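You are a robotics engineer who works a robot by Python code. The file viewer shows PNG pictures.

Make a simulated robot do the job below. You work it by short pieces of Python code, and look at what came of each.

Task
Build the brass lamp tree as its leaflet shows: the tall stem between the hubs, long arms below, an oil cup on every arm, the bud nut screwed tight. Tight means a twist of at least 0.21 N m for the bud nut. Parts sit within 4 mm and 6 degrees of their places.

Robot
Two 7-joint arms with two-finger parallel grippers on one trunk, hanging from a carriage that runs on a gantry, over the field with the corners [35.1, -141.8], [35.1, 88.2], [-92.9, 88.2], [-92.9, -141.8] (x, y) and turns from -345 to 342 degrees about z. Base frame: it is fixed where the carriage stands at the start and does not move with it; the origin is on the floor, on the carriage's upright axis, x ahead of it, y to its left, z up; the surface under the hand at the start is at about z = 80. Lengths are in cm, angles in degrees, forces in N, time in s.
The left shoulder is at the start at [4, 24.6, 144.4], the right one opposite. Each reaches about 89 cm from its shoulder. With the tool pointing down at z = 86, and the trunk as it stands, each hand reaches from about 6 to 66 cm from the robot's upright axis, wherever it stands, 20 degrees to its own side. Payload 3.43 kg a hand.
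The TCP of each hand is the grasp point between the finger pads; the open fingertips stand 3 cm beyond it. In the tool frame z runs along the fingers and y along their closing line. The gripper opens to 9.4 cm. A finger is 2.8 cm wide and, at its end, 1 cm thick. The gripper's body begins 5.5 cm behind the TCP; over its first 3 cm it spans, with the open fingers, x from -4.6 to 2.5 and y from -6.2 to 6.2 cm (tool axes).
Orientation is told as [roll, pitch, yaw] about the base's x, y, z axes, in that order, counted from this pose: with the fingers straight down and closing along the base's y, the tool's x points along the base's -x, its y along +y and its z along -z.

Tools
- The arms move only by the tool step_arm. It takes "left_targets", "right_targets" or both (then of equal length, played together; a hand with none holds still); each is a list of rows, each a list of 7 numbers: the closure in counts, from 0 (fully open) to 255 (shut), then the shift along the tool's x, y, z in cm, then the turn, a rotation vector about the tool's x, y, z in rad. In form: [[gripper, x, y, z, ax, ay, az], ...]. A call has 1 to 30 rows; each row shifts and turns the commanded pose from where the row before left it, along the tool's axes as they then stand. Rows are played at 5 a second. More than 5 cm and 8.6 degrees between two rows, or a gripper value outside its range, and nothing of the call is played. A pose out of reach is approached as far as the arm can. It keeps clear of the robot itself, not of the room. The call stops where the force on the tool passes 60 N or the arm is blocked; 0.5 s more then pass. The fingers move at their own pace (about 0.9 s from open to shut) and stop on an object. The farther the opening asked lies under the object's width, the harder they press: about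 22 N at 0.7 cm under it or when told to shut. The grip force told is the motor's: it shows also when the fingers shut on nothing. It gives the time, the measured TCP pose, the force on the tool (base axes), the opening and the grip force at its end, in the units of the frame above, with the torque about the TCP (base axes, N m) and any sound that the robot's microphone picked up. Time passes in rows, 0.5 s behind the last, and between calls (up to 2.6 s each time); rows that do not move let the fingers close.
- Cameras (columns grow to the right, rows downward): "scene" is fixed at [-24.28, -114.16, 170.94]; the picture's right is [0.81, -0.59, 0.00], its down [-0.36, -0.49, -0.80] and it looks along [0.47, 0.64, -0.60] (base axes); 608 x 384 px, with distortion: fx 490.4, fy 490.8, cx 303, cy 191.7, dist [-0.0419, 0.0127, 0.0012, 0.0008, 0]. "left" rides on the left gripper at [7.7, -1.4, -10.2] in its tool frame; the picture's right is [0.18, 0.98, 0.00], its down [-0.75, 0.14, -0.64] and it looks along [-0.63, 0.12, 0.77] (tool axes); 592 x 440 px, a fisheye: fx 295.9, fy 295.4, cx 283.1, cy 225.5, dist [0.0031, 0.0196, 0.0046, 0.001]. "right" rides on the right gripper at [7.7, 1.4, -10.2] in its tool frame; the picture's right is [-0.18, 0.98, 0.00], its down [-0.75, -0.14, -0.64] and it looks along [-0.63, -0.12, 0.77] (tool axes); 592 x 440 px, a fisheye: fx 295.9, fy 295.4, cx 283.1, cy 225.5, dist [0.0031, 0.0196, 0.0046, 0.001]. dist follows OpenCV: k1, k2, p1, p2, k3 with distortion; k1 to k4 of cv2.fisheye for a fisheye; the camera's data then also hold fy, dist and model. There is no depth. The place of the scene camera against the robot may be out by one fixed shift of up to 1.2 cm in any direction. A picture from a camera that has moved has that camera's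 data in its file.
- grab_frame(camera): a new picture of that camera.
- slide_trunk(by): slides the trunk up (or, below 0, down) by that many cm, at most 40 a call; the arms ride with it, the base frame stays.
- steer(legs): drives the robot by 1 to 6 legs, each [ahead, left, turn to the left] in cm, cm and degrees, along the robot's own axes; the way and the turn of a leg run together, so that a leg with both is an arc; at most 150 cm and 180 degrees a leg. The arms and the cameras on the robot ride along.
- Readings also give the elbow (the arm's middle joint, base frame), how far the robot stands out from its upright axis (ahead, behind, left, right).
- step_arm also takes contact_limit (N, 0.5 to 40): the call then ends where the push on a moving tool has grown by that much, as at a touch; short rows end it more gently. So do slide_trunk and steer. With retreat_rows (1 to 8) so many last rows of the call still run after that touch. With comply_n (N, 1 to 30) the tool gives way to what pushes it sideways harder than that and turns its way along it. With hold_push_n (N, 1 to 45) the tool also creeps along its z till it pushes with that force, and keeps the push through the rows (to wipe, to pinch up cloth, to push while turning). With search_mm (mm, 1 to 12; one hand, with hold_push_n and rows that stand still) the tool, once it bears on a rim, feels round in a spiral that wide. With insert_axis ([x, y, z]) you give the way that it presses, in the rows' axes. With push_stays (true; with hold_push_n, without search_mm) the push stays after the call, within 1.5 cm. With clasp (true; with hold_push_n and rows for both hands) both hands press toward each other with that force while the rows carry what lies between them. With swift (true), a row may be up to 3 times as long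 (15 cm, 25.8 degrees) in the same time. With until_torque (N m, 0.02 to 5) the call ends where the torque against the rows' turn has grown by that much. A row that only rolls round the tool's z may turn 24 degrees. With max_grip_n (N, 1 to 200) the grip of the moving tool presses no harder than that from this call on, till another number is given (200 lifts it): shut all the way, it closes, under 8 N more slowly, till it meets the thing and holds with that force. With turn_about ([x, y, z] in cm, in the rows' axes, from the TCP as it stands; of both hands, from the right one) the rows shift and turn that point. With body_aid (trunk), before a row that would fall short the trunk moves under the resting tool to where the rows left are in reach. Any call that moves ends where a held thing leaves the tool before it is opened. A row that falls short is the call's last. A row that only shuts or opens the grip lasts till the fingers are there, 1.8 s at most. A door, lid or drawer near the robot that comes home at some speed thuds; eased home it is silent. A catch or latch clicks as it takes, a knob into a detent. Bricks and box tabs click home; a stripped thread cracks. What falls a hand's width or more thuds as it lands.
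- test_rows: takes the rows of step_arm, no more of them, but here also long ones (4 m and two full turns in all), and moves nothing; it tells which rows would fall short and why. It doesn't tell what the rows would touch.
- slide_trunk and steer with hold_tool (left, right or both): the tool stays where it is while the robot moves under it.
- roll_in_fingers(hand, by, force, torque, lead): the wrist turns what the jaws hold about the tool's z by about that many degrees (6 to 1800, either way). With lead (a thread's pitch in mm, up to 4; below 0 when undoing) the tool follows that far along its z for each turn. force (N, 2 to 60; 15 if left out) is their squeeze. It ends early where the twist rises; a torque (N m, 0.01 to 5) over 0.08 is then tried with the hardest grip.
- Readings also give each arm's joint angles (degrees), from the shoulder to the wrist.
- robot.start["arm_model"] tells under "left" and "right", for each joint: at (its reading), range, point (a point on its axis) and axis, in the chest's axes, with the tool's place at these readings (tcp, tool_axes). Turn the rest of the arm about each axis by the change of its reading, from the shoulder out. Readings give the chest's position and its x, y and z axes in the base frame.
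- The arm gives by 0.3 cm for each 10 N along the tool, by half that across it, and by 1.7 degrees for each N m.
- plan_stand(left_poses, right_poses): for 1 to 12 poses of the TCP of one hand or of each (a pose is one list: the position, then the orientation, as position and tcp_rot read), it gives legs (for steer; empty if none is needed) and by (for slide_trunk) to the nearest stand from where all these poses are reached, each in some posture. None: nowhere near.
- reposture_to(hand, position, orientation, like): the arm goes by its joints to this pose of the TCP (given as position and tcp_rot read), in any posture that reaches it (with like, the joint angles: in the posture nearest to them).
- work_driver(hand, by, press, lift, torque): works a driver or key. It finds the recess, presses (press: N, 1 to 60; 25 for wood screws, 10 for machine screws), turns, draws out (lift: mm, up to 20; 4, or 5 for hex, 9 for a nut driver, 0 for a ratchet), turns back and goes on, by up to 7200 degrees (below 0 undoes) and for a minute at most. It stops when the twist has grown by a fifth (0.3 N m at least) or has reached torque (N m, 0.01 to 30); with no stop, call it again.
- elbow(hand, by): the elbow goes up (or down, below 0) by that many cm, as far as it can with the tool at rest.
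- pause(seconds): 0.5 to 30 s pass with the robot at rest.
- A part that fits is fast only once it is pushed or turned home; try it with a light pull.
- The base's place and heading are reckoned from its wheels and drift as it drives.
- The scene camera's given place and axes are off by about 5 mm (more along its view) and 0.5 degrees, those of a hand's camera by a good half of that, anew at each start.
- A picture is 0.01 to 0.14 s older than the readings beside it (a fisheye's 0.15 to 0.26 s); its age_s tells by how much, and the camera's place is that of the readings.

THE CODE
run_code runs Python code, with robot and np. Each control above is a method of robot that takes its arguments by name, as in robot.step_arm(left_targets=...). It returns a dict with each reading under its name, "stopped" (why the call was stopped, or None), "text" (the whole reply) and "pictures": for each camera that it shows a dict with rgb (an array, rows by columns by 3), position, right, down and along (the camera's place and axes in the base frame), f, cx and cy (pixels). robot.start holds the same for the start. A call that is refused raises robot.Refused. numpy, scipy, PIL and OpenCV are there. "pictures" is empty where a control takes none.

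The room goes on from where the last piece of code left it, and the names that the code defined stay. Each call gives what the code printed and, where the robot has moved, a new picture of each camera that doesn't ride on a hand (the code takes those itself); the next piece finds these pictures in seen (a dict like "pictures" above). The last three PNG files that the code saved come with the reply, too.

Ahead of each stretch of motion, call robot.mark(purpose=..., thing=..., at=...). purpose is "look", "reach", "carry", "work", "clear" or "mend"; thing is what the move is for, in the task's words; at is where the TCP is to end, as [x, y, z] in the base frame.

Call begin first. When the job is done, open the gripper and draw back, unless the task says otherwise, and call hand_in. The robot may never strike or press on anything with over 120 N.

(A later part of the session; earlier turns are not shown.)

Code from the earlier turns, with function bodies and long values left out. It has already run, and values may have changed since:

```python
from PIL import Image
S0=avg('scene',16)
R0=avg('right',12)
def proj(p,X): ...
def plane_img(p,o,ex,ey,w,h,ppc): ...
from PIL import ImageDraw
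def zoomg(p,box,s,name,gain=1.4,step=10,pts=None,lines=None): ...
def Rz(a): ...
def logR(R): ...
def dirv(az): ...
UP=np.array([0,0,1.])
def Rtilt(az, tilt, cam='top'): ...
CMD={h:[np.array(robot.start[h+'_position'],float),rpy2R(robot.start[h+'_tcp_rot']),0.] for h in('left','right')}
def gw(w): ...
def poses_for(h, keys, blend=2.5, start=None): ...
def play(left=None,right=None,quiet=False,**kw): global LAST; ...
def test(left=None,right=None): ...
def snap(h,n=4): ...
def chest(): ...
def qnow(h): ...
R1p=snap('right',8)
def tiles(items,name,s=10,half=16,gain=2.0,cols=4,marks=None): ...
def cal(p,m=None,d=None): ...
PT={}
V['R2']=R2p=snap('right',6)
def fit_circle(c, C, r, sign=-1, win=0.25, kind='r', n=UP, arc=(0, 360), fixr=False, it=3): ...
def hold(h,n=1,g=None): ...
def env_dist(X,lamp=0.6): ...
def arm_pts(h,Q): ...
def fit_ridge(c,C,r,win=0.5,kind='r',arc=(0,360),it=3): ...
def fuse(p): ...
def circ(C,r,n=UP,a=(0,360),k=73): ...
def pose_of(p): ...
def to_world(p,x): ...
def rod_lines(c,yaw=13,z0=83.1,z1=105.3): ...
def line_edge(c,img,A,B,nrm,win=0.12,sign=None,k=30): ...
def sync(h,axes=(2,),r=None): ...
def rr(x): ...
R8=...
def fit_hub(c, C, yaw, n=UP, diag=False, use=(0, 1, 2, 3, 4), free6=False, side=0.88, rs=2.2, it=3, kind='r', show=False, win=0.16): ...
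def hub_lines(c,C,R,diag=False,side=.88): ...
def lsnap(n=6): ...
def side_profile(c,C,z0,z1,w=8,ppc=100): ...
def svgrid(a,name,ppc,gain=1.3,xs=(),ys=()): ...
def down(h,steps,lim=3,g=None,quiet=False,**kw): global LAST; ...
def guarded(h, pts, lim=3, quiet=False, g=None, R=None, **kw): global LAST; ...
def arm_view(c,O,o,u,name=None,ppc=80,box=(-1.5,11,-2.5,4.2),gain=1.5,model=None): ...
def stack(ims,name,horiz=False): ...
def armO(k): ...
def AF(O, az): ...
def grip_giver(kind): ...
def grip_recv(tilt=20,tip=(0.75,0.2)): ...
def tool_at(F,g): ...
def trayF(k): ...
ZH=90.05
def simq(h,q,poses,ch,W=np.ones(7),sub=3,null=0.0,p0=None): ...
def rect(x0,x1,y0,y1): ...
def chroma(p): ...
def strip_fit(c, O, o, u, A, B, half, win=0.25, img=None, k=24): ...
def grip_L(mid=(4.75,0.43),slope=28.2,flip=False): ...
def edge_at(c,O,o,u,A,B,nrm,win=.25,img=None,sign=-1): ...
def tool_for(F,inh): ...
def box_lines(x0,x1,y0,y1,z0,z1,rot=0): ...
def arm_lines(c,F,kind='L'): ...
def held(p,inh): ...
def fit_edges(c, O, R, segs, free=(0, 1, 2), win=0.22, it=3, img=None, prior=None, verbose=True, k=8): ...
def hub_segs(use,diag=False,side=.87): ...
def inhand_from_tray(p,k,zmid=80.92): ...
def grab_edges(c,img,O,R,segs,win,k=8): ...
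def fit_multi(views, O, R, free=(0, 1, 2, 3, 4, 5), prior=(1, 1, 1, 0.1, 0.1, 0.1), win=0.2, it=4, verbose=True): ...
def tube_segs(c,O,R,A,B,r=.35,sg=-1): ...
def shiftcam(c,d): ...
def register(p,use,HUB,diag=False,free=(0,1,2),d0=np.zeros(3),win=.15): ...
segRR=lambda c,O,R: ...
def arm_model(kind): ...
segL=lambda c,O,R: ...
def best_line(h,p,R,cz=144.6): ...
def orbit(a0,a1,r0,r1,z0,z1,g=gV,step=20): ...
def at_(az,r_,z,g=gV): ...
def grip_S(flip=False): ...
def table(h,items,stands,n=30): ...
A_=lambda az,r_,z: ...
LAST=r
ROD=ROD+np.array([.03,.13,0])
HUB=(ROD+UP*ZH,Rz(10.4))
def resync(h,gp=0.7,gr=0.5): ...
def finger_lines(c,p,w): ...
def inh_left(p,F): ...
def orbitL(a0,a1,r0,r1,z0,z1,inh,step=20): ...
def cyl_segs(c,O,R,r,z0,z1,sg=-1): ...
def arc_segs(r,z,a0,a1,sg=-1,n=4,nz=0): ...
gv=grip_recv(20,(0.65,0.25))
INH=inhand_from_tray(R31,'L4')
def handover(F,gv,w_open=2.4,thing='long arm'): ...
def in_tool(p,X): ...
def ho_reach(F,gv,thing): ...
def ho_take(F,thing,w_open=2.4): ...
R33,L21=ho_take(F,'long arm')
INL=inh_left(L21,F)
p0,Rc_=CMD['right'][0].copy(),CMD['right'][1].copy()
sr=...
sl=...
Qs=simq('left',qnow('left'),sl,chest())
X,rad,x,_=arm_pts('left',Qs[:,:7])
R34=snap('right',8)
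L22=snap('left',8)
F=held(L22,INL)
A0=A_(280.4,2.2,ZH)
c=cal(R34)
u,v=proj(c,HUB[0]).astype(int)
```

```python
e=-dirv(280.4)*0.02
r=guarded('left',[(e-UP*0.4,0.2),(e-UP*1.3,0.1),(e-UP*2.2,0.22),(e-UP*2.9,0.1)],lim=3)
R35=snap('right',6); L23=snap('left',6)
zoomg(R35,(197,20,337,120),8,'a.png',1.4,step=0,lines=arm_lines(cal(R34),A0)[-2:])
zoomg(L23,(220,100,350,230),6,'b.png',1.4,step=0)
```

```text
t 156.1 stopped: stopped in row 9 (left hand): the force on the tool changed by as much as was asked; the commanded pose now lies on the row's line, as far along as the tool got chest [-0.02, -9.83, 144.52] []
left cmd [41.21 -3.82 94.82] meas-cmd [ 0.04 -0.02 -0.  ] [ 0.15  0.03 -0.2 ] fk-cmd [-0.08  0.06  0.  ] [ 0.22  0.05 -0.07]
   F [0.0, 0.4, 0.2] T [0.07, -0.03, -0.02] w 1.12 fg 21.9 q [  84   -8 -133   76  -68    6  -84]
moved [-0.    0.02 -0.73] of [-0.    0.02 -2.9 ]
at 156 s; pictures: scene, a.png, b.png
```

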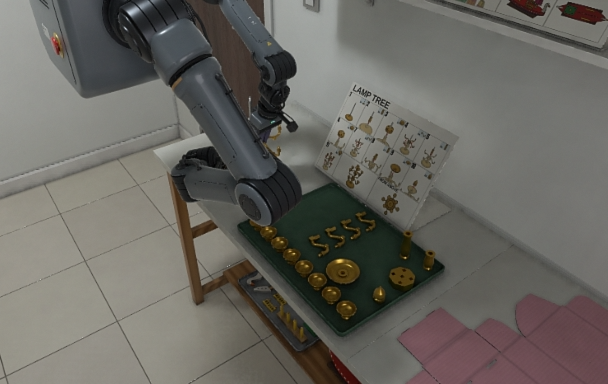

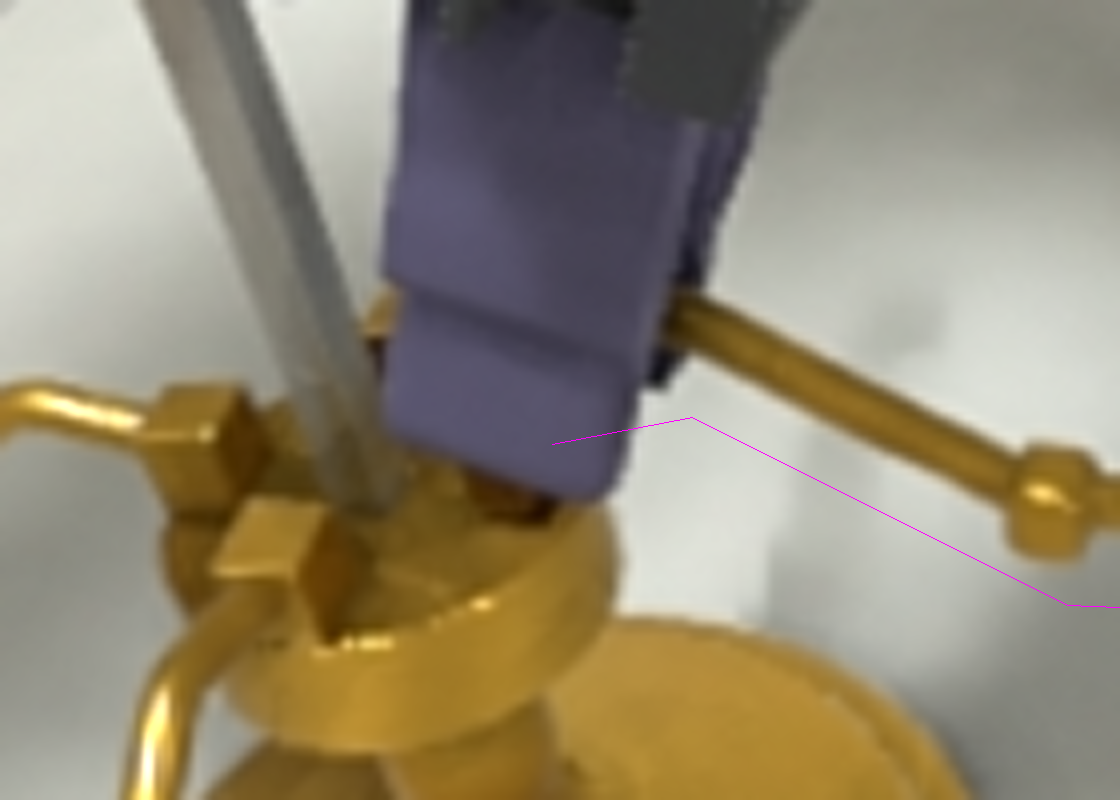

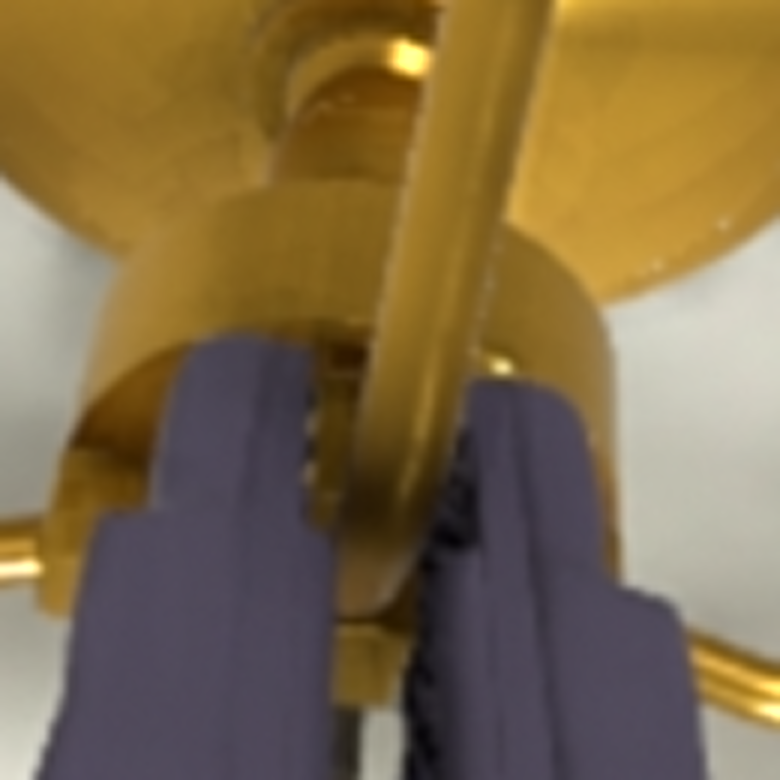

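```python
R35=snap('right',12); L23=snap('left',12); F=held(L23,INL); print(A0[1].T@(F[0]-A0[0]))
c=cal(R35); c0=cal(R34)
stack([arm_view(c0,A0[0],A0[1][:,0],UP,box=(-1.6,1.6,-1,2),ppc=200,gain=2),arm_view(c,A0[0],A0[1][:,0],UP,box=(-1.6,1.6,-1,2),ppc=200,gain=2)],'a.png',True)
tiles([(L22,(280,162)),(L23,(280,162))],'b.png',s=16,half=20,gain=2.2)
```

```text
[ 0.    1.8  -0.03]
at 156 s; pictures: a.png, b.png
```

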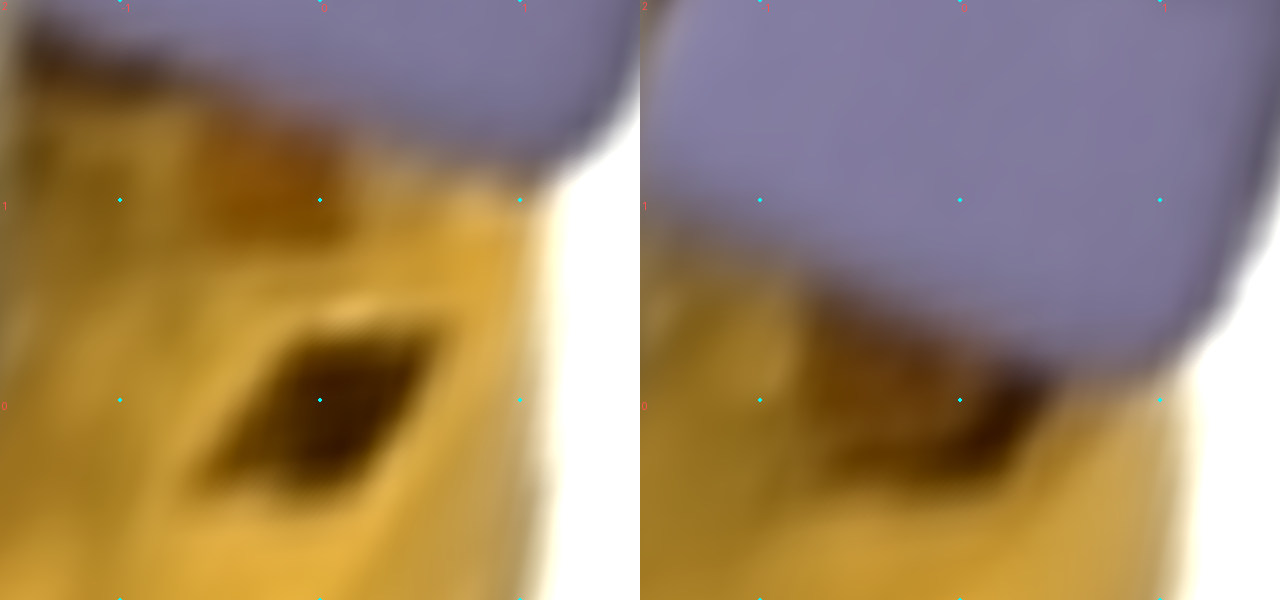

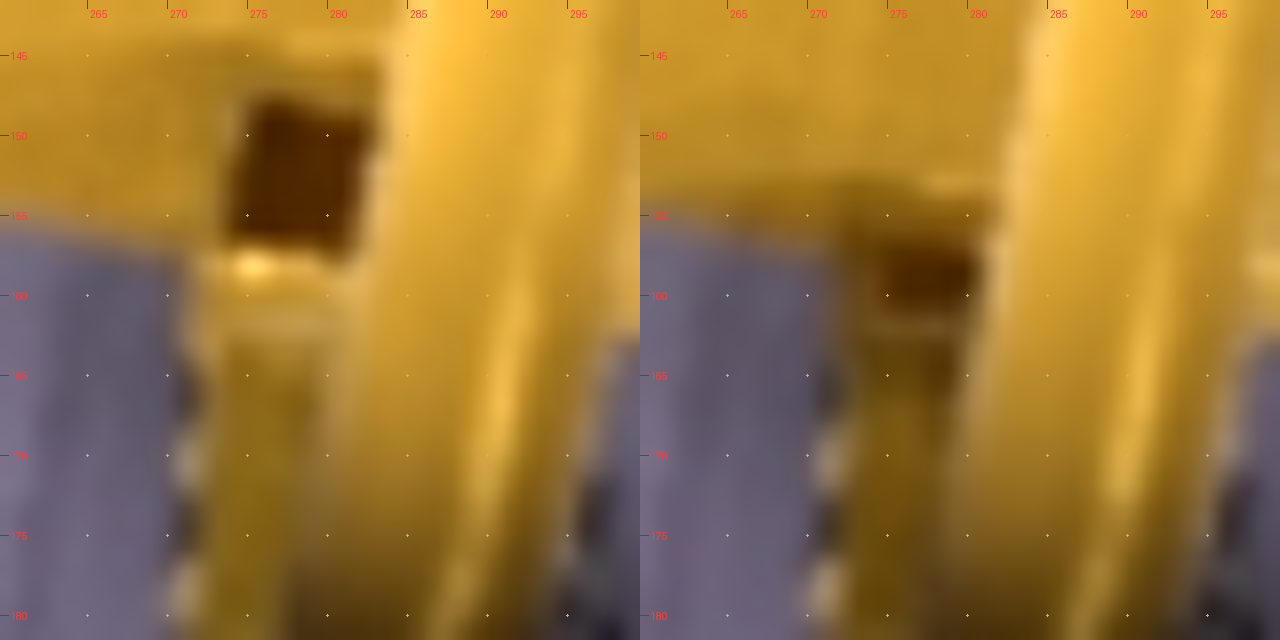

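```python
e=dirv(280.4)*0.14
r=guarded('left',[(e+UP*0.04,0.07),(e-UP*0.6,0.09),(e-UP*1.4,0.2),(e-UP*2.2,0.1)],lim=3)
R36=snap('right',6); L24=snap('left',6)
zoomg(R36,(197,20,337,120),8,'a.png',1.4,step=0,lines=arm_lines(cal(R34),A0)[-2:])
```

```text
t 157.9 stopped: stopped in row 7 (left hand): the force on the tool changed by as much as was asked; the commanded pose now lies on the row's line, as far along as the tool got chest [-0.03, -9.83, 144.53] []
left cmd [41.23 -3.96 94.74] meas-cmd [-0.1   0.08  0.02] [ 0.05  0.01 -0.2 ] fk-cmd [-0.06  0.02 -0.03] [0.08 0.05 0.03]
   F [0.4, -0.7, -0.1] T [0.03, 0.0, -0.04] w 1.12 fg 22.2 q [  83   -8 -133   75  -68    6  -84]
moved [ 0.03 -0.14 -0.08] of [ 0.03 -0.14 -2.2 ]
at 158 s; pictures: scene, a.png
```

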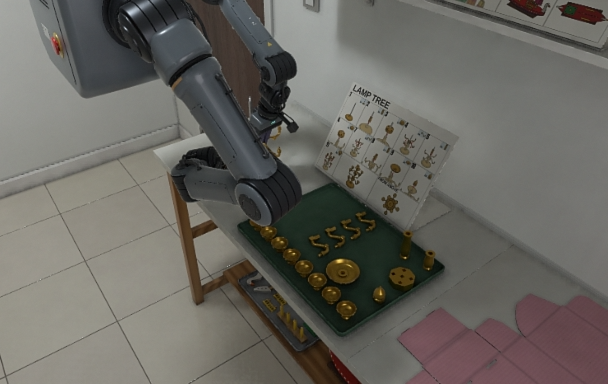

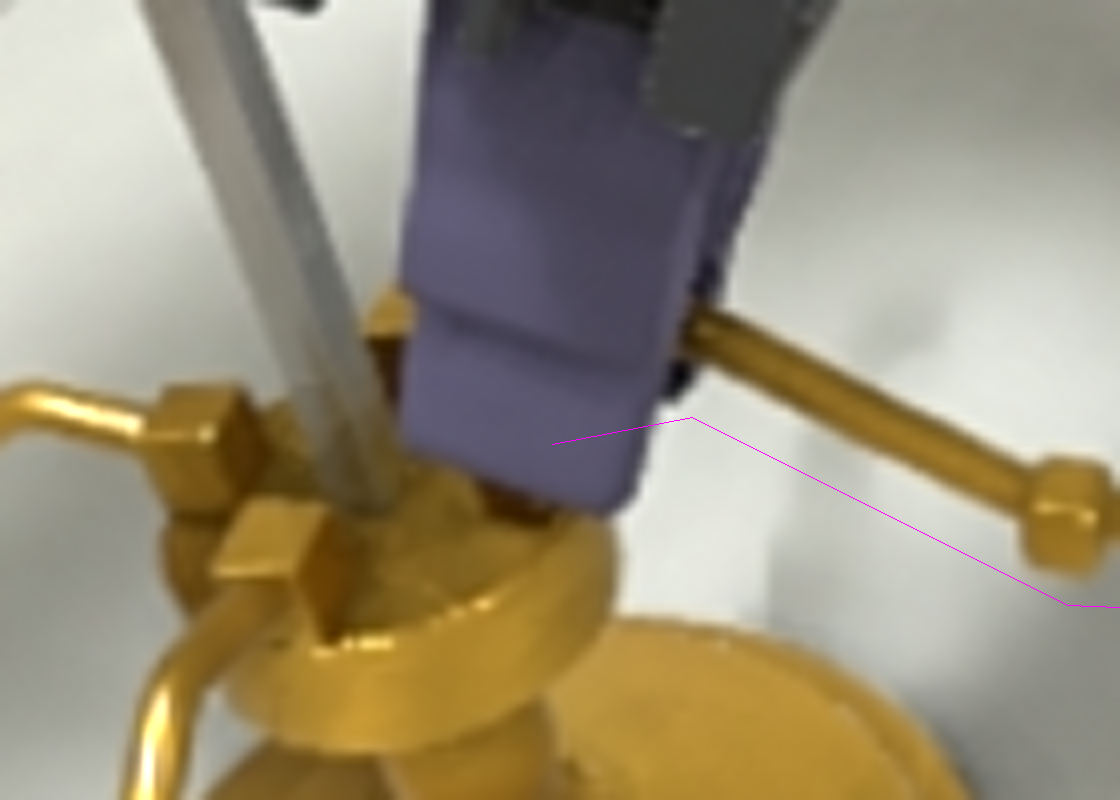

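```python
R36=snap('right',12); L24=snap('left',12); R36['fused']=R34['fused']; R35['fused']=R34['fused']
stack([arm_view(cal(p),A0[0],A0[1][:,0],UP,box=(-1.3,1.3,-1,1.2),ppc=170,gain=2.4) for p in(R34,R35,R36)],'a.png',True)
tiles([(L22,(280,162)),(L23,(280,162)),(L24,(280,162))],'b.png',s=12,half=18,gain=2.6)
F=held(L24,INL); print(A0[1].T@(F[0]-A0[0]),np.degrees(logR(A0[1].T@F[1])))
c=cal(L24); zoomg(L24,(200,0,400,230),4,'c.png',1.4,step=0,lines=arm_lines(c,F)[-2:]+hub_lines(c,*HUB)+[proj(c,circ(HUB[0],2.92))])
```

```text
[0.12 1.67 0.02] [ 0.02 -0.1  -0.04]
at 158 s; pictures: a.png, b.png, c.png
```

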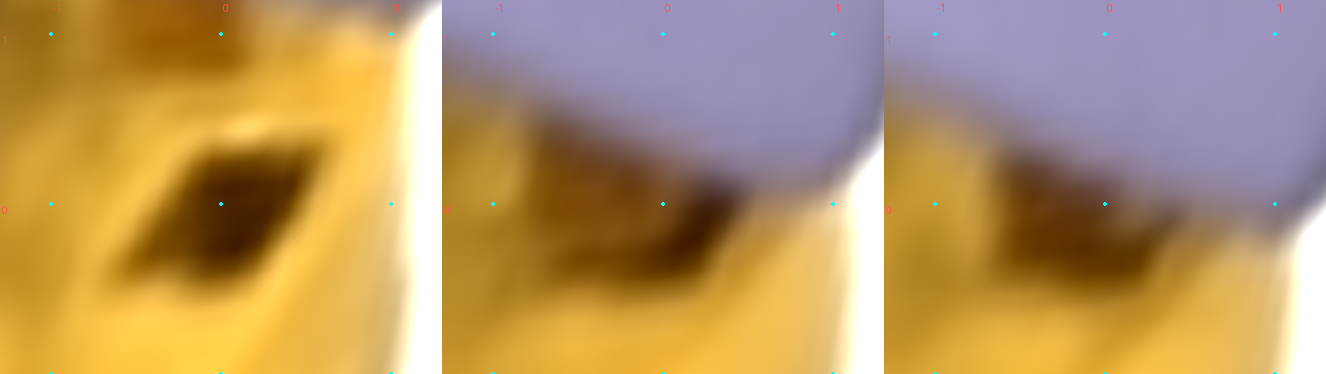

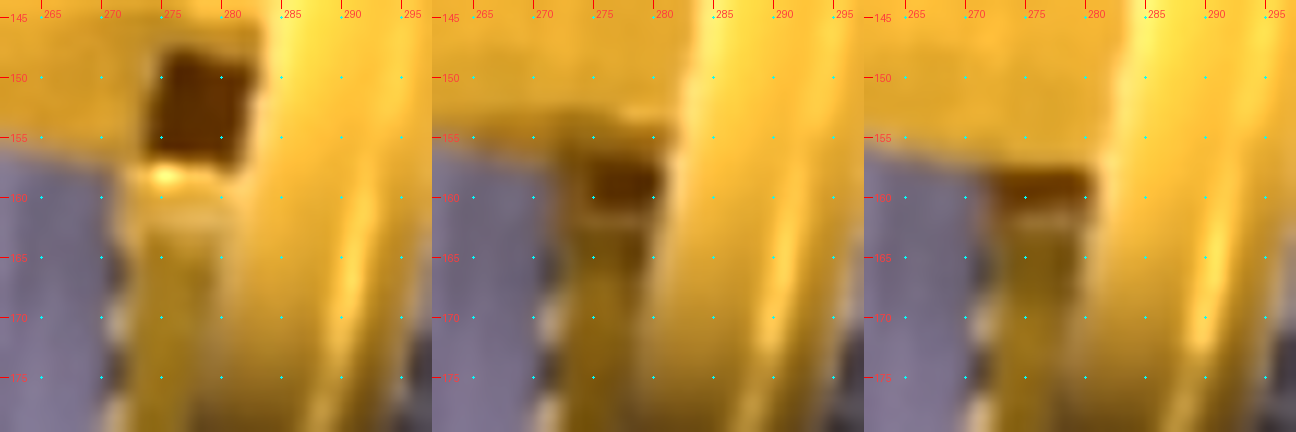

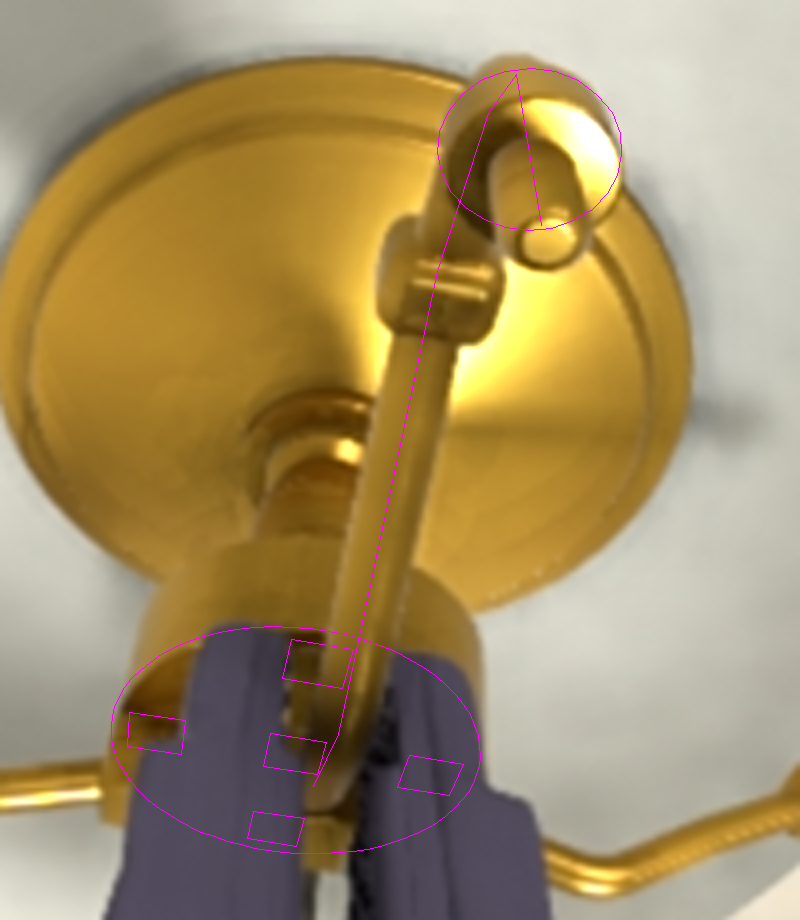

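```python
e=dirv(190.4)*0.04
r=guarded('left',[(e-UP*0.03,0.05),(e-UP*0.6,0.08),(e-UP*1.3,0.18),(e-UP*2.0,0.09)],lim=6)
R36=snap('right',6); L24=snap('left',6)
zoomg(R36,(197,20,337,120),8,'a.png',1.4,step=0,lines=arm_lines(cal(R34),A0)[-2:])
```

```text
t 162.4 stopped: stopped in row 20 (left hand): the force on the tool changed by as much as was asked; the commanded pose now lies on the row's line, as far along as the tool got chest [-0.03, -9.83, 144.51] []
left cmd [41.2  -3.96 93.03] meas-cmd [ 0.08 -0.05 -0.  ] [ 0.04  0.1  -0.17] fk-cmd [-0.01  0.02  0.  ] [ 0.16  0.1  -0.04]
   F [0.0, 0.3, 1.2] T [0.07, 0.04, 0.0] w 1.12 fg 22.1 q [  80   -8 -131   71  -69    3  -87]
moved [-0.04 -0.01 -1.71] of [-0.04 -0.01 -2.  ]
at 162 s; pictures: scene, a.png
```

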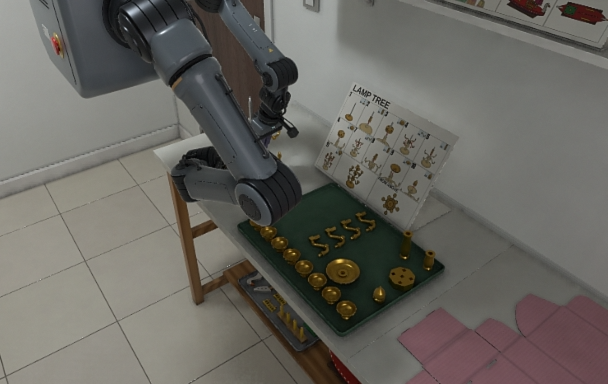

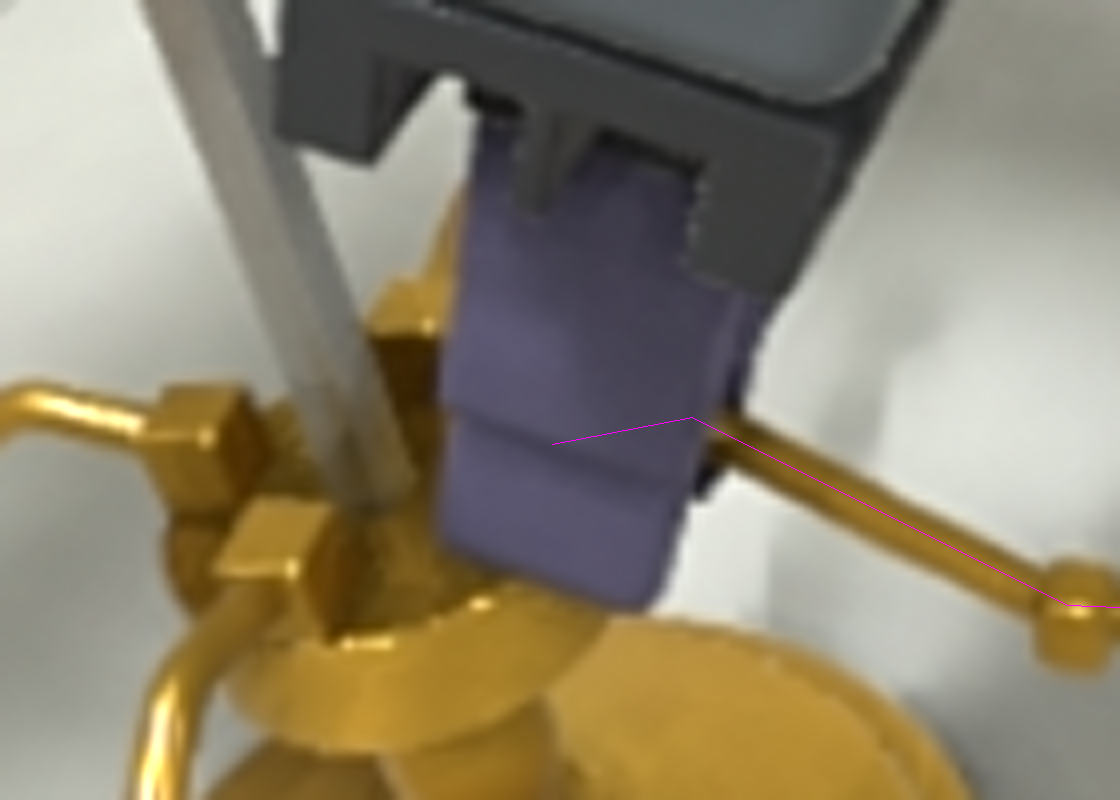

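```python
old=np.array([.03,.18,0])
ims=[]
for p,k in((R1p,'stem2'),(R2p,'stem2'),(S0,'stem2'),(R1p,'stem3'),(S0,'stem3')):
    a,ex=side_profile(cal(p),PT[k]-old,79.5,89.5,w=4,ppc=70); im=Image.fromarray(np.clip(a*2,0,255).astype(np.uint8)); d=ImageDraw.Draw(im)
    for z in range(80,90): d.line([0,(89.5-z)*70,15,(89.5-z)*70],fill=(255,0,0)); d.text((16,(89.5-z)*70-5),str(z),fill=(255,0,0))
    for x in(.6,3.4): d.line([x*70,0,x*70,700],fill=(255,0,255))
    ims.append(im)
stack(ims,'a.png',True)
C=PT['hubB c']-old; ims=[]
for p in(R0,R8): ims.append(Image.fromarray(np.clip(plane_img(cal(p),C+[4,4,0],(0,-1,0),(-1,0,0),8,8,70)*1.6,0,255).astype(np.uint8)))
stack(ims,'b.png',True)
print([np.degrees(np.arctan2(*(PT['hubB %d'%i]-PT['hubB c'])[1::-1])).round(1) for i in(1,2,3,4)],[np.linalg.norm(PT['hubB %d'%i]-PT['hubB c']).round(2) for i in(1,2,3,4)],PT['stem2'],PT['hubB c'])
```

```text
[np.float64(121.2), np.float64(-148.3), np.float64(-57.7), np.float64(31.0)] [np.float64(2.22), np.float64(2.2), np.float64(2.21), np.float64(2.17)] [ 51.36 -56.09  88.23] [ 44.2  -62.    82.26]
at 162 s; pictures: a.png, b.png
```

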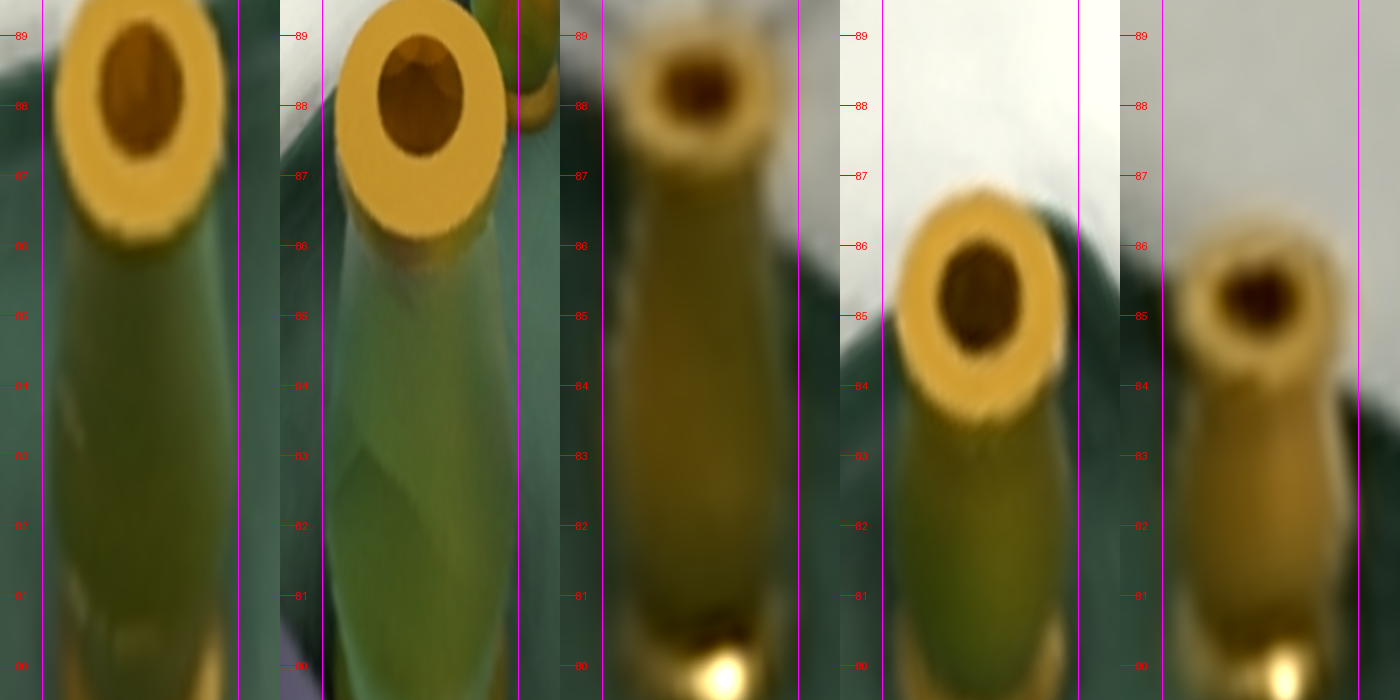

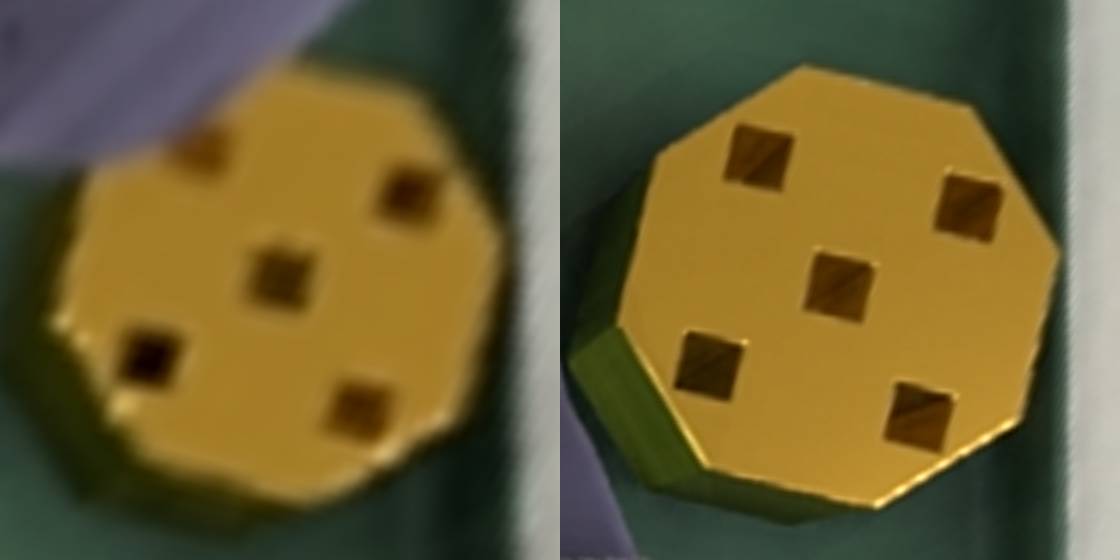

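```python
def bl(h,p,R): return best_line(h,np.array(p)-chest()*[1,1,0],R,chest()[2])
for az in(-103.4,76.6,-58.4): print(az,bl('right',PT['hubB c']-dirv(az)*.9+UP*1.3,Rtilt(az,50)))
resync('left');resync('right')
p0,Rc_=CMD['left'][0].copy(),CMD['left'][1].copy()
pw=ROD+dirv(100.4)*12.5+UP*113.0; Rw=Rtilt(280.4,20,'low')
sl=poses_for('left',[(None,None,gw(2.8),-1),(None,None,None,-1),(p0-Rc_[:,2]*5,None,None,2)]+orbit(-79.6,10.4,4.5,6.5,96,102,gv)+orbit(10.4,100.4,6.5,10,102,109,gv)[:-1]+[(pw,Rw,gw(8))],blend=2)
Rg=Rtilt(0,50); gpt=np.array([PT['stem2'][0],PT['stem2'][1]-.1,86.3]); pg=gpt-1.2*Rg[:,2]
sr=poses_for('right',[([33,-32,98],Rtilt(15,55),None,3),(pg-Rg[:,2]*7,Rg,gw(4.4),3),(pg-Rg[:,2]*3.5,Rg,None,2)],blend=2)
Qs=simq('left',qnow('left'),sl,chest()); X,rad,x,_=arm_pts('left',Qs[:,:7]); print((env_dist(X)-rad)[:,2:].min(1).round(1),Qs[-1].round())
t=test(left=sl,right=sr)
if 'every row' in t['text']:
    robot.mark(purpose='reach',thing='tall stem',at=list(pg)); r=play(left=sl,right=sr)
    R37=snap('right',6); L25=snap('left',8); c=cal(R37)
    a=fit_circle(c,PT['stem2'],1.2,-1,win=.35); b=fit_circle(c,a[0],0.6,1); print(a,b)
    zoomg(R37,(150,20,500,290),3,'a.png',1.3,step=0,lines=[proj(c,circ(a[0],1.2))])
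    c=cal(L25); print(fit_ridge(c,PT['base ring'],6.55,win=.5))
    zoomg(L25,(150,0,400,250),4,'b.png',1.2,step=0,lines=sum([arm_lines(c,A_(10.4+90*k,2.2,ZH))[-2:] for k in range(4)],[])+[proj(c,circ(ROD+UP*107.03,.3))])
```

```text
-103.4 [ 24  22 -40  40  35 -79 -85] m36 | [ 31  30 -50  41 -33 -79 -20] m36
76.6 
-58.4 [  9  43 -52  71  26 -57 -89] m58 | [  48   49 -110   72  -18  -60  -18] m37
[ 1.   1.   1.1  1.6  2.2  2.7  3.1  3.4  3.7  3.9  4.3  4.1  3.3  2.5  1.9  1.4  1.   0.8  0.7  0.7  0.1 -0.1  0.3  1.4  3.   4.9  7.2  9.6 11.4 12. ] [ 73.  66. -83. 126. -69.  -3.  68.   0.]
test n=30: every row is in reach
t 168.9 stopped: None chest [0.04, -9.92, 144.4] []
left cmd [ 38.25  12.28 113.  ] meas-cmd [-0.16 -0.18  0.03] [-0.15 -0.31  0.2 ] fk-cmd [-0.09 -0.13 -0.05] [-0.16 -0.44  0.23]
   F [-0.1, 0.4, 0.0] T [0.0, 0.03, 0.0] w 8.0 fg 0.1 q [ 86  66 -98 127 -62  -2  69]
right cmd [ 47.76 -56.19  89.32] meas-cmd [-0.13 -0.07  0.02] [-0.13 -0.   -0.15] fk-cmd [-0.1   0.05 -0.13] [-0.11  0.07 -0.1 ]
   F [0.3, -1.0, -0.2] T [0.01, -0.01, -0.02] w 4.35 fg 0.1 q [ 32  66 -92  83  20 -17 -95]
(array([ 51.31, -56.35,  88.23]), np.float64(1.2050254994806315), 0.0058915971761519526, 59) (array([ 51.31, -56.34,  88.23]), np.float64(0.6088772019742645), 0.0064224692519148086, 72)
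(array([40.64, -0.38, 80.95]), np.float64(6.649653985951833), 0.029623631773581405, 88)
at 169 s; pictures: scene, a.png, b.png
```

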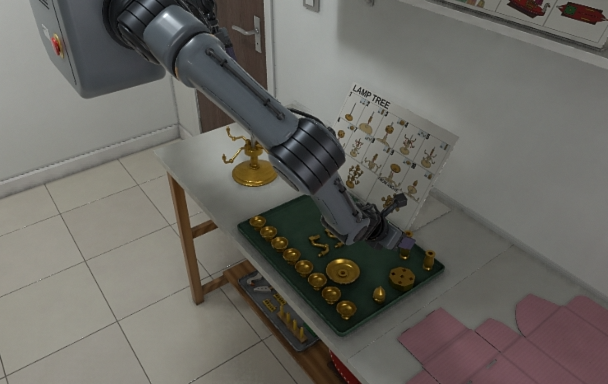

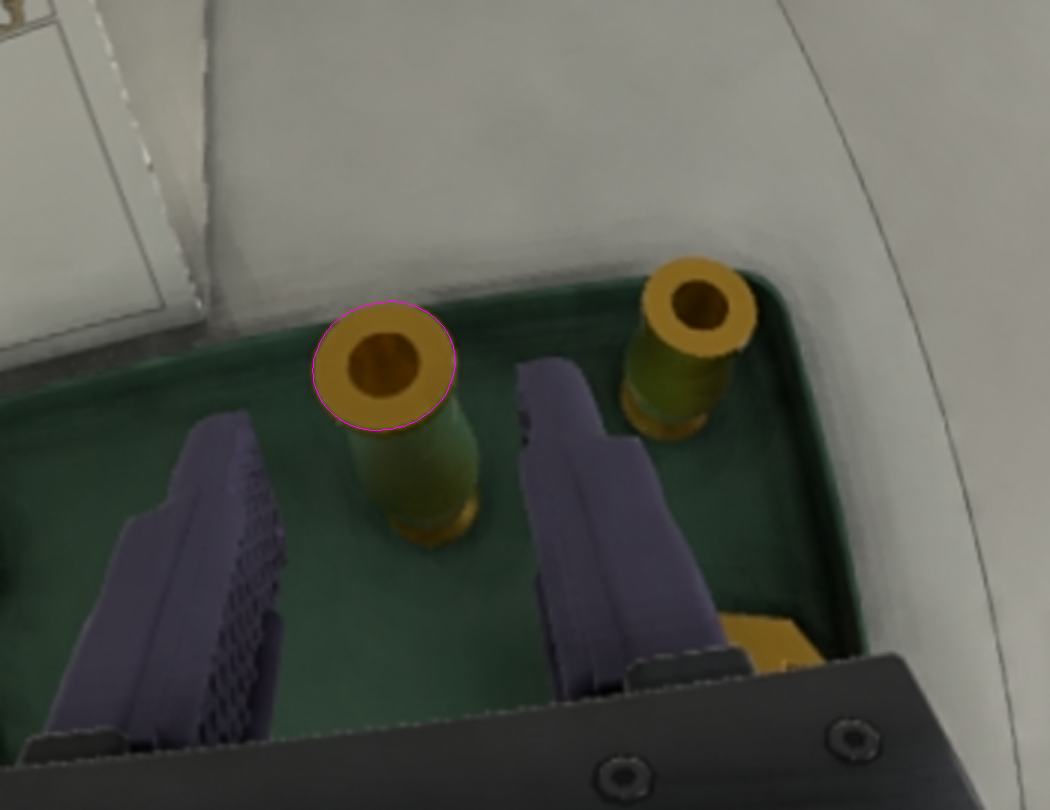

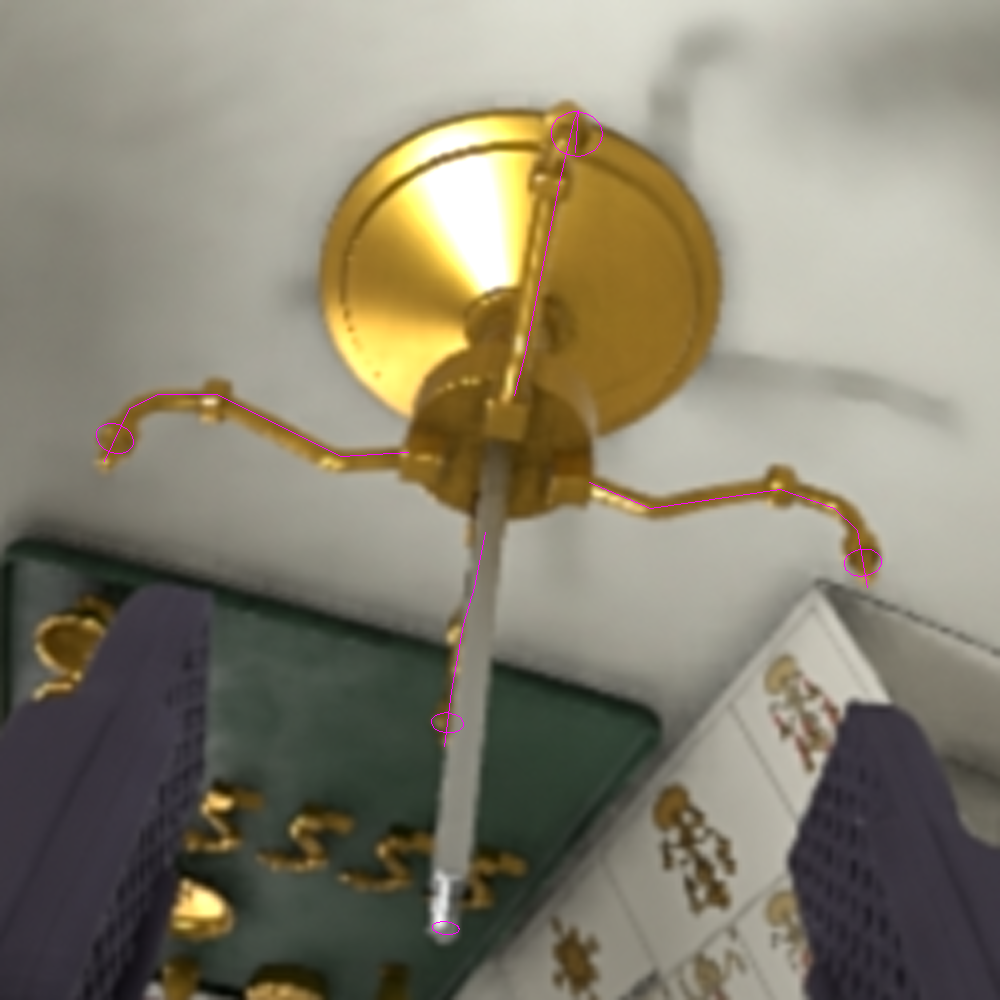

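```python
def clearance(h,s,lamp=0.6,skip=2):
    Qs=simq(h,qnow(h),s,chest()); X,rad,x,_=arm_pts(h,Qs[:,:7]); D=(env_dist(X,lamp)-rad)[:,skip:]; i,j=np.unravel_index(D.argmin(),D.shape)
    print(h,'min clearance',D.min().round(1),'row',i,'point',j+skip,X[i,j+skip].round(1),'end q',Qs[-1].round()); return D.min()
resync('right',.9,.6); resync('left',.9,.6)
gpt=np.array([51.33,-56.33,86.3]); pg=gpt-1.2*Rg[:,2]
r=play(right=poses_for('right',[(pg,Rg,None,1.5)],blend=1.5),quiet=True)
Ra=snap('right',4); c=cal(Ra); a=fit_circle(c,[51.31,-56.35,88.23],1.2,-1,win=.3); print('before',in_tool(Ra,a[0]),a[1])
r=play(right=hold('right',2,255))
Rb=snap('right',4); c=cal(Rb); a=fit_circle(c,a[0],1.2,-1,win=.3); b=fit_circle(c,a[0],0.6,1); stemT=in_tool(Rb,b[0]); print('after',stemT,a[1],b[1])
resync('right'); Rr=Rtilt(10.4,50); top=ROD+UP*(107.55+7.97); pr1=top-Rr@stemT; p0=CMD['right'][0]
s=poses_for('right',[(p0+[-0.5,0.5,6],None,None,2.2),([45,-30,106],Rr,None),([41.5,-13,114.5],Rr,None),(pr1+UP*1.0+dirv(280)*2,Rr,None,3),(pr1+UP*.8,None,None,1.2),(pr1,None,None,.8)],blend=2)
clearance('right',s); t=test(right=s)
if 'every row' in t['text']:
    robot.mark(purpose='carry',thing='tall stem',at=list(pr1-UP*17.5)); r=play(right=s)
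    R38=snap('right',6); L26=snap('left',8); L26['fused']=L25['fused']
    T=to_world(R38,stemT); B=T-[0,0,7.97]; print(T)
    c=cal(R38); zoomg(R38,(225,120,325,270),7,'a.png',1.3,step=0,lines=[proj(c,circ(B,1.2)),proj(c,circ(T,1.2))]+rod_lines(c,10.4,91,100))
    a_,ex=side_profile(cal(L26),ROD,103,111,w=6,ppc=130); print(ex); svgrid(a_,'b.png',130,xs=(3-1.2,3-.4,3+.4,3+1.2),ys=(3.5,))
```

```text
before [ 1.45  0.05 -0.13] 1.1891162720973636
t 171.2 stopped: None chest [0.03, -9.92, 144.4] []
right cmd [ 50.41 -56.33  87.07] meas-cmd [0.21 0.03 0.01] [-0.06 -0.   -0.08] fk-cmd [ 0.17 -0.13 -0.11] [-0.2   0.05 -0.23]
   F [-0.3, -0.5, 0.3] T [0.0, 0.04, 0.0] w 2.79 fg 22.1 q [ 33  60 -91  74  18 -14 -94]
after [ 1.38 -0.03 -0.21] 1.2094014812723268 0.6135460176717303
right min clearance 7.6 row 0 point 10 [ 43.3 -56.3  87.6] end q [  52.   12.  -94.  116.   12.  -96. -105.    0.]
test n=23: every row is in reach
t 176.1 stopped: None chest [0.02, -9.92, 144.42] []
right cmd [ 39.8   -0.17 114.33] meas-cmd [-0.26 -0.01  0.12] [ 0.21 -0.06  0.13] fk-cmd [-0.24 -0.03  0.02] [ 0.26 -0.17  0.09]
   F [-0.1, 0.2, -2.4] T [-0.02, 0.02, 0.02] w 2.79 fg 22.2 q [  53   12  -95  117   13  -96 -104]
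[ 40.36  -0.06 115.59]
[-0.97 -0.25  0.  ]
at 176 s; pictures: scene, a.png, b.png
```

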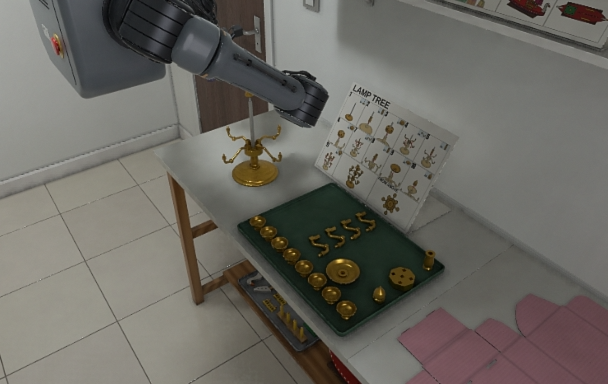

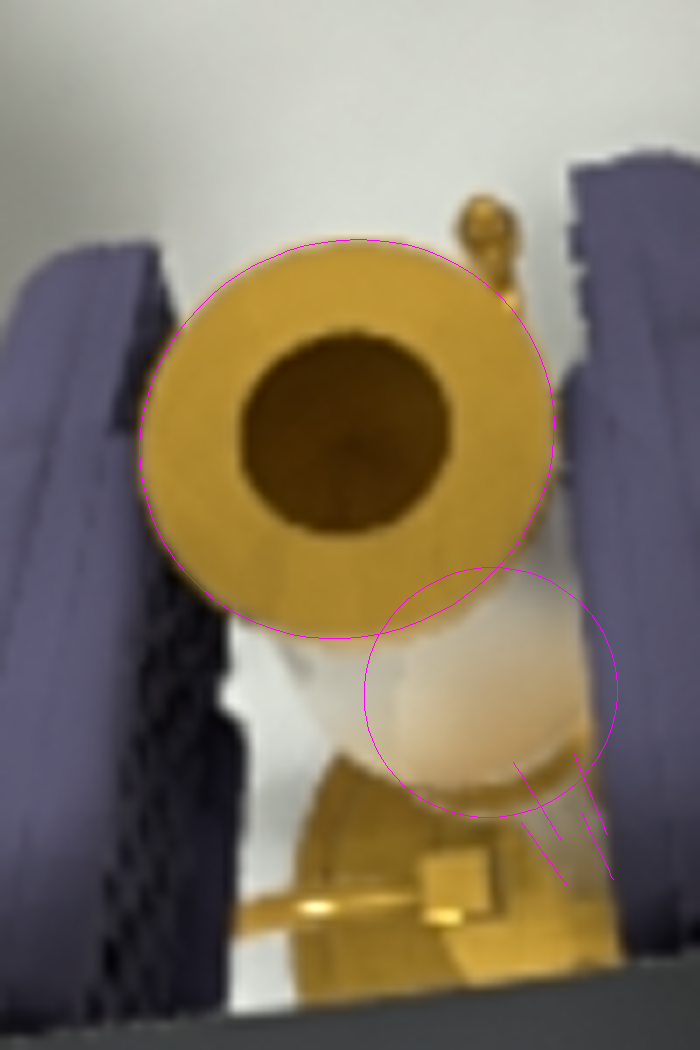

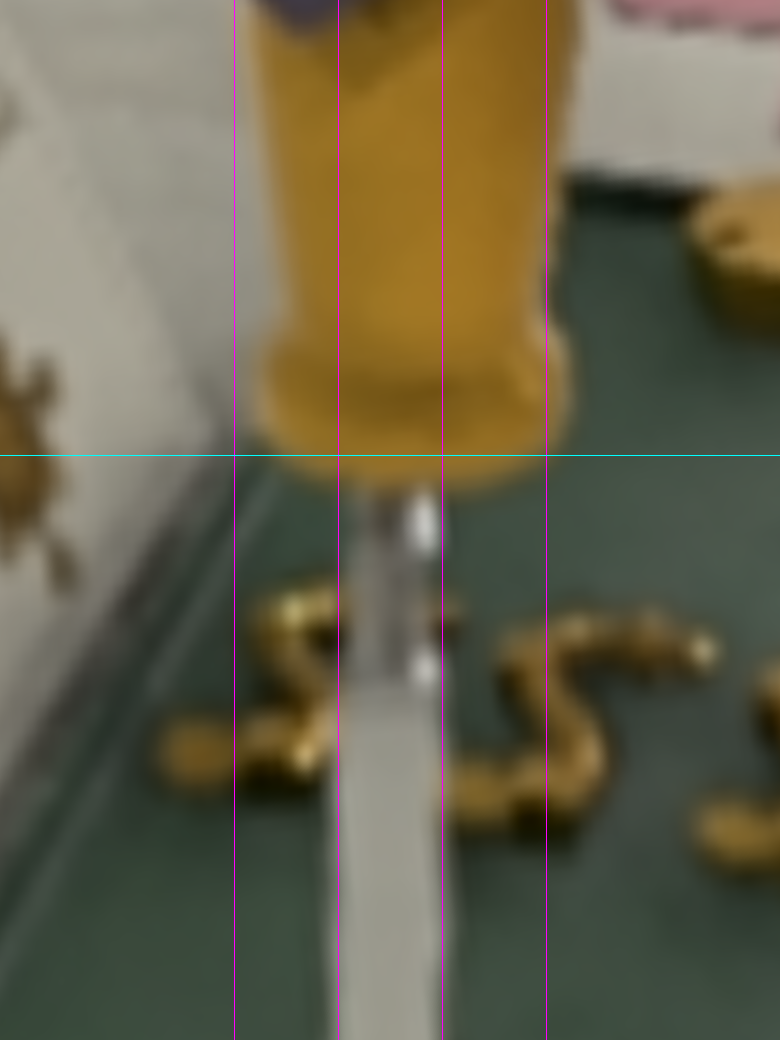

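```python
e=dirv(12)*0.19
r=guarded('right',[(e-UP*0.35,0.2),(e-UP*1.9,0.4),(e-UP*3.1,0.13),(e-UP*5,0.4)],lim=5)
L27=snap('left',6); L27['fused']=L25['fused']
a_,ex=side_profile(cal(L27),ROD,99,109,w=6,ppc=100); svgrid(a_,'b.png',100,xs=(3-1.2,3-.4,3+.4,3+1.2))
```

```text
t 180.5 stopped: None chest [0.02, -9.92, 144.42] []
right cmd [ 39.99  -0.13 109.33] meas-cmd [-0.24 -0.1   0.16] [ 0.16 -0.17  0.05] fk-cmd [-0.2  -0.02  0.11] [ 0.22 -0.19  0.15]
   F [-0.1, -0.2, -1.5] T [0.02, 0.01, 0.02] w 2.79 fg 22.0 q [  54   12 -102  112   13  -91  -98]
moved [ 0.19  0.04 -5.  ] of [ 0.19  0.04 -5.  ]
at 181 s; pictures: scene, b.png
```

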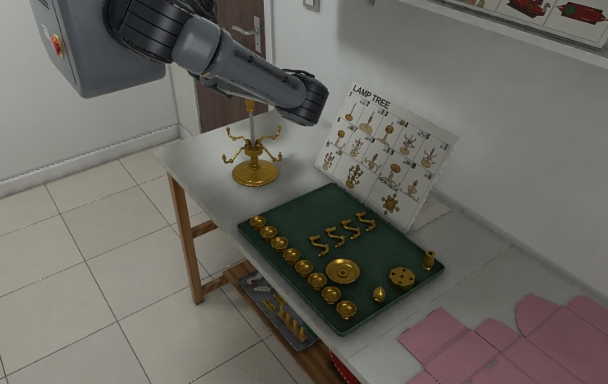

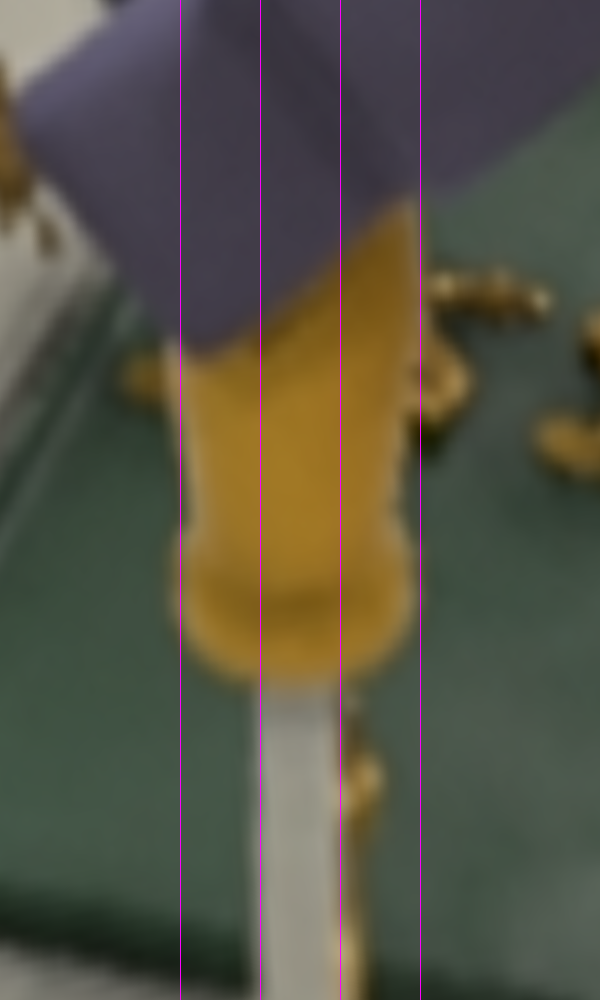

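```python
r=guarded('right',[(-UP*11.9,1.5),(-UP*13.2,0.14)],lim=5)
R39=snap('right',6); print(to_world(R39,stemT))
L28=snap('left',6); L28['fused']=L25['fused']; c=cal(L28)
zoomg(L28,(200,30,340,250),5,'b.png',1.2,step=0,lines=[proj(c,circ(ROD+UP*90.05,1.2)),proj(c,circ(ROD+UP*98.05,1.2))])
```

```text
t 187.5 stopped: stopped in row 16 (right hand): the force on the tool changed by as much as was asked; the commanded pose now lies on the row's line, as far along as the tool got chest [0.03, -9.92, 144.44] []
right cmd [39.99 -0.13 96.76] meas-cmd [-0.25 -0.09 -0.01] [0.19 0.03 0.03] fk-cmd [-0.22  0.02  0.01] [ 0.17 -0.06  0.07]
   F [-0.1, -0.5, -0.5] T [0.03, 0.0, 0.0] w 2.79 fg 22.1 q [  52    7 -117   94   22  -78  -92]
moved [  0.     0.   -12.57] of [ -0.   -0.  -13.2]
[40.56 -0.04 97.98]
at 188 s; pictures: scene, b.png
```

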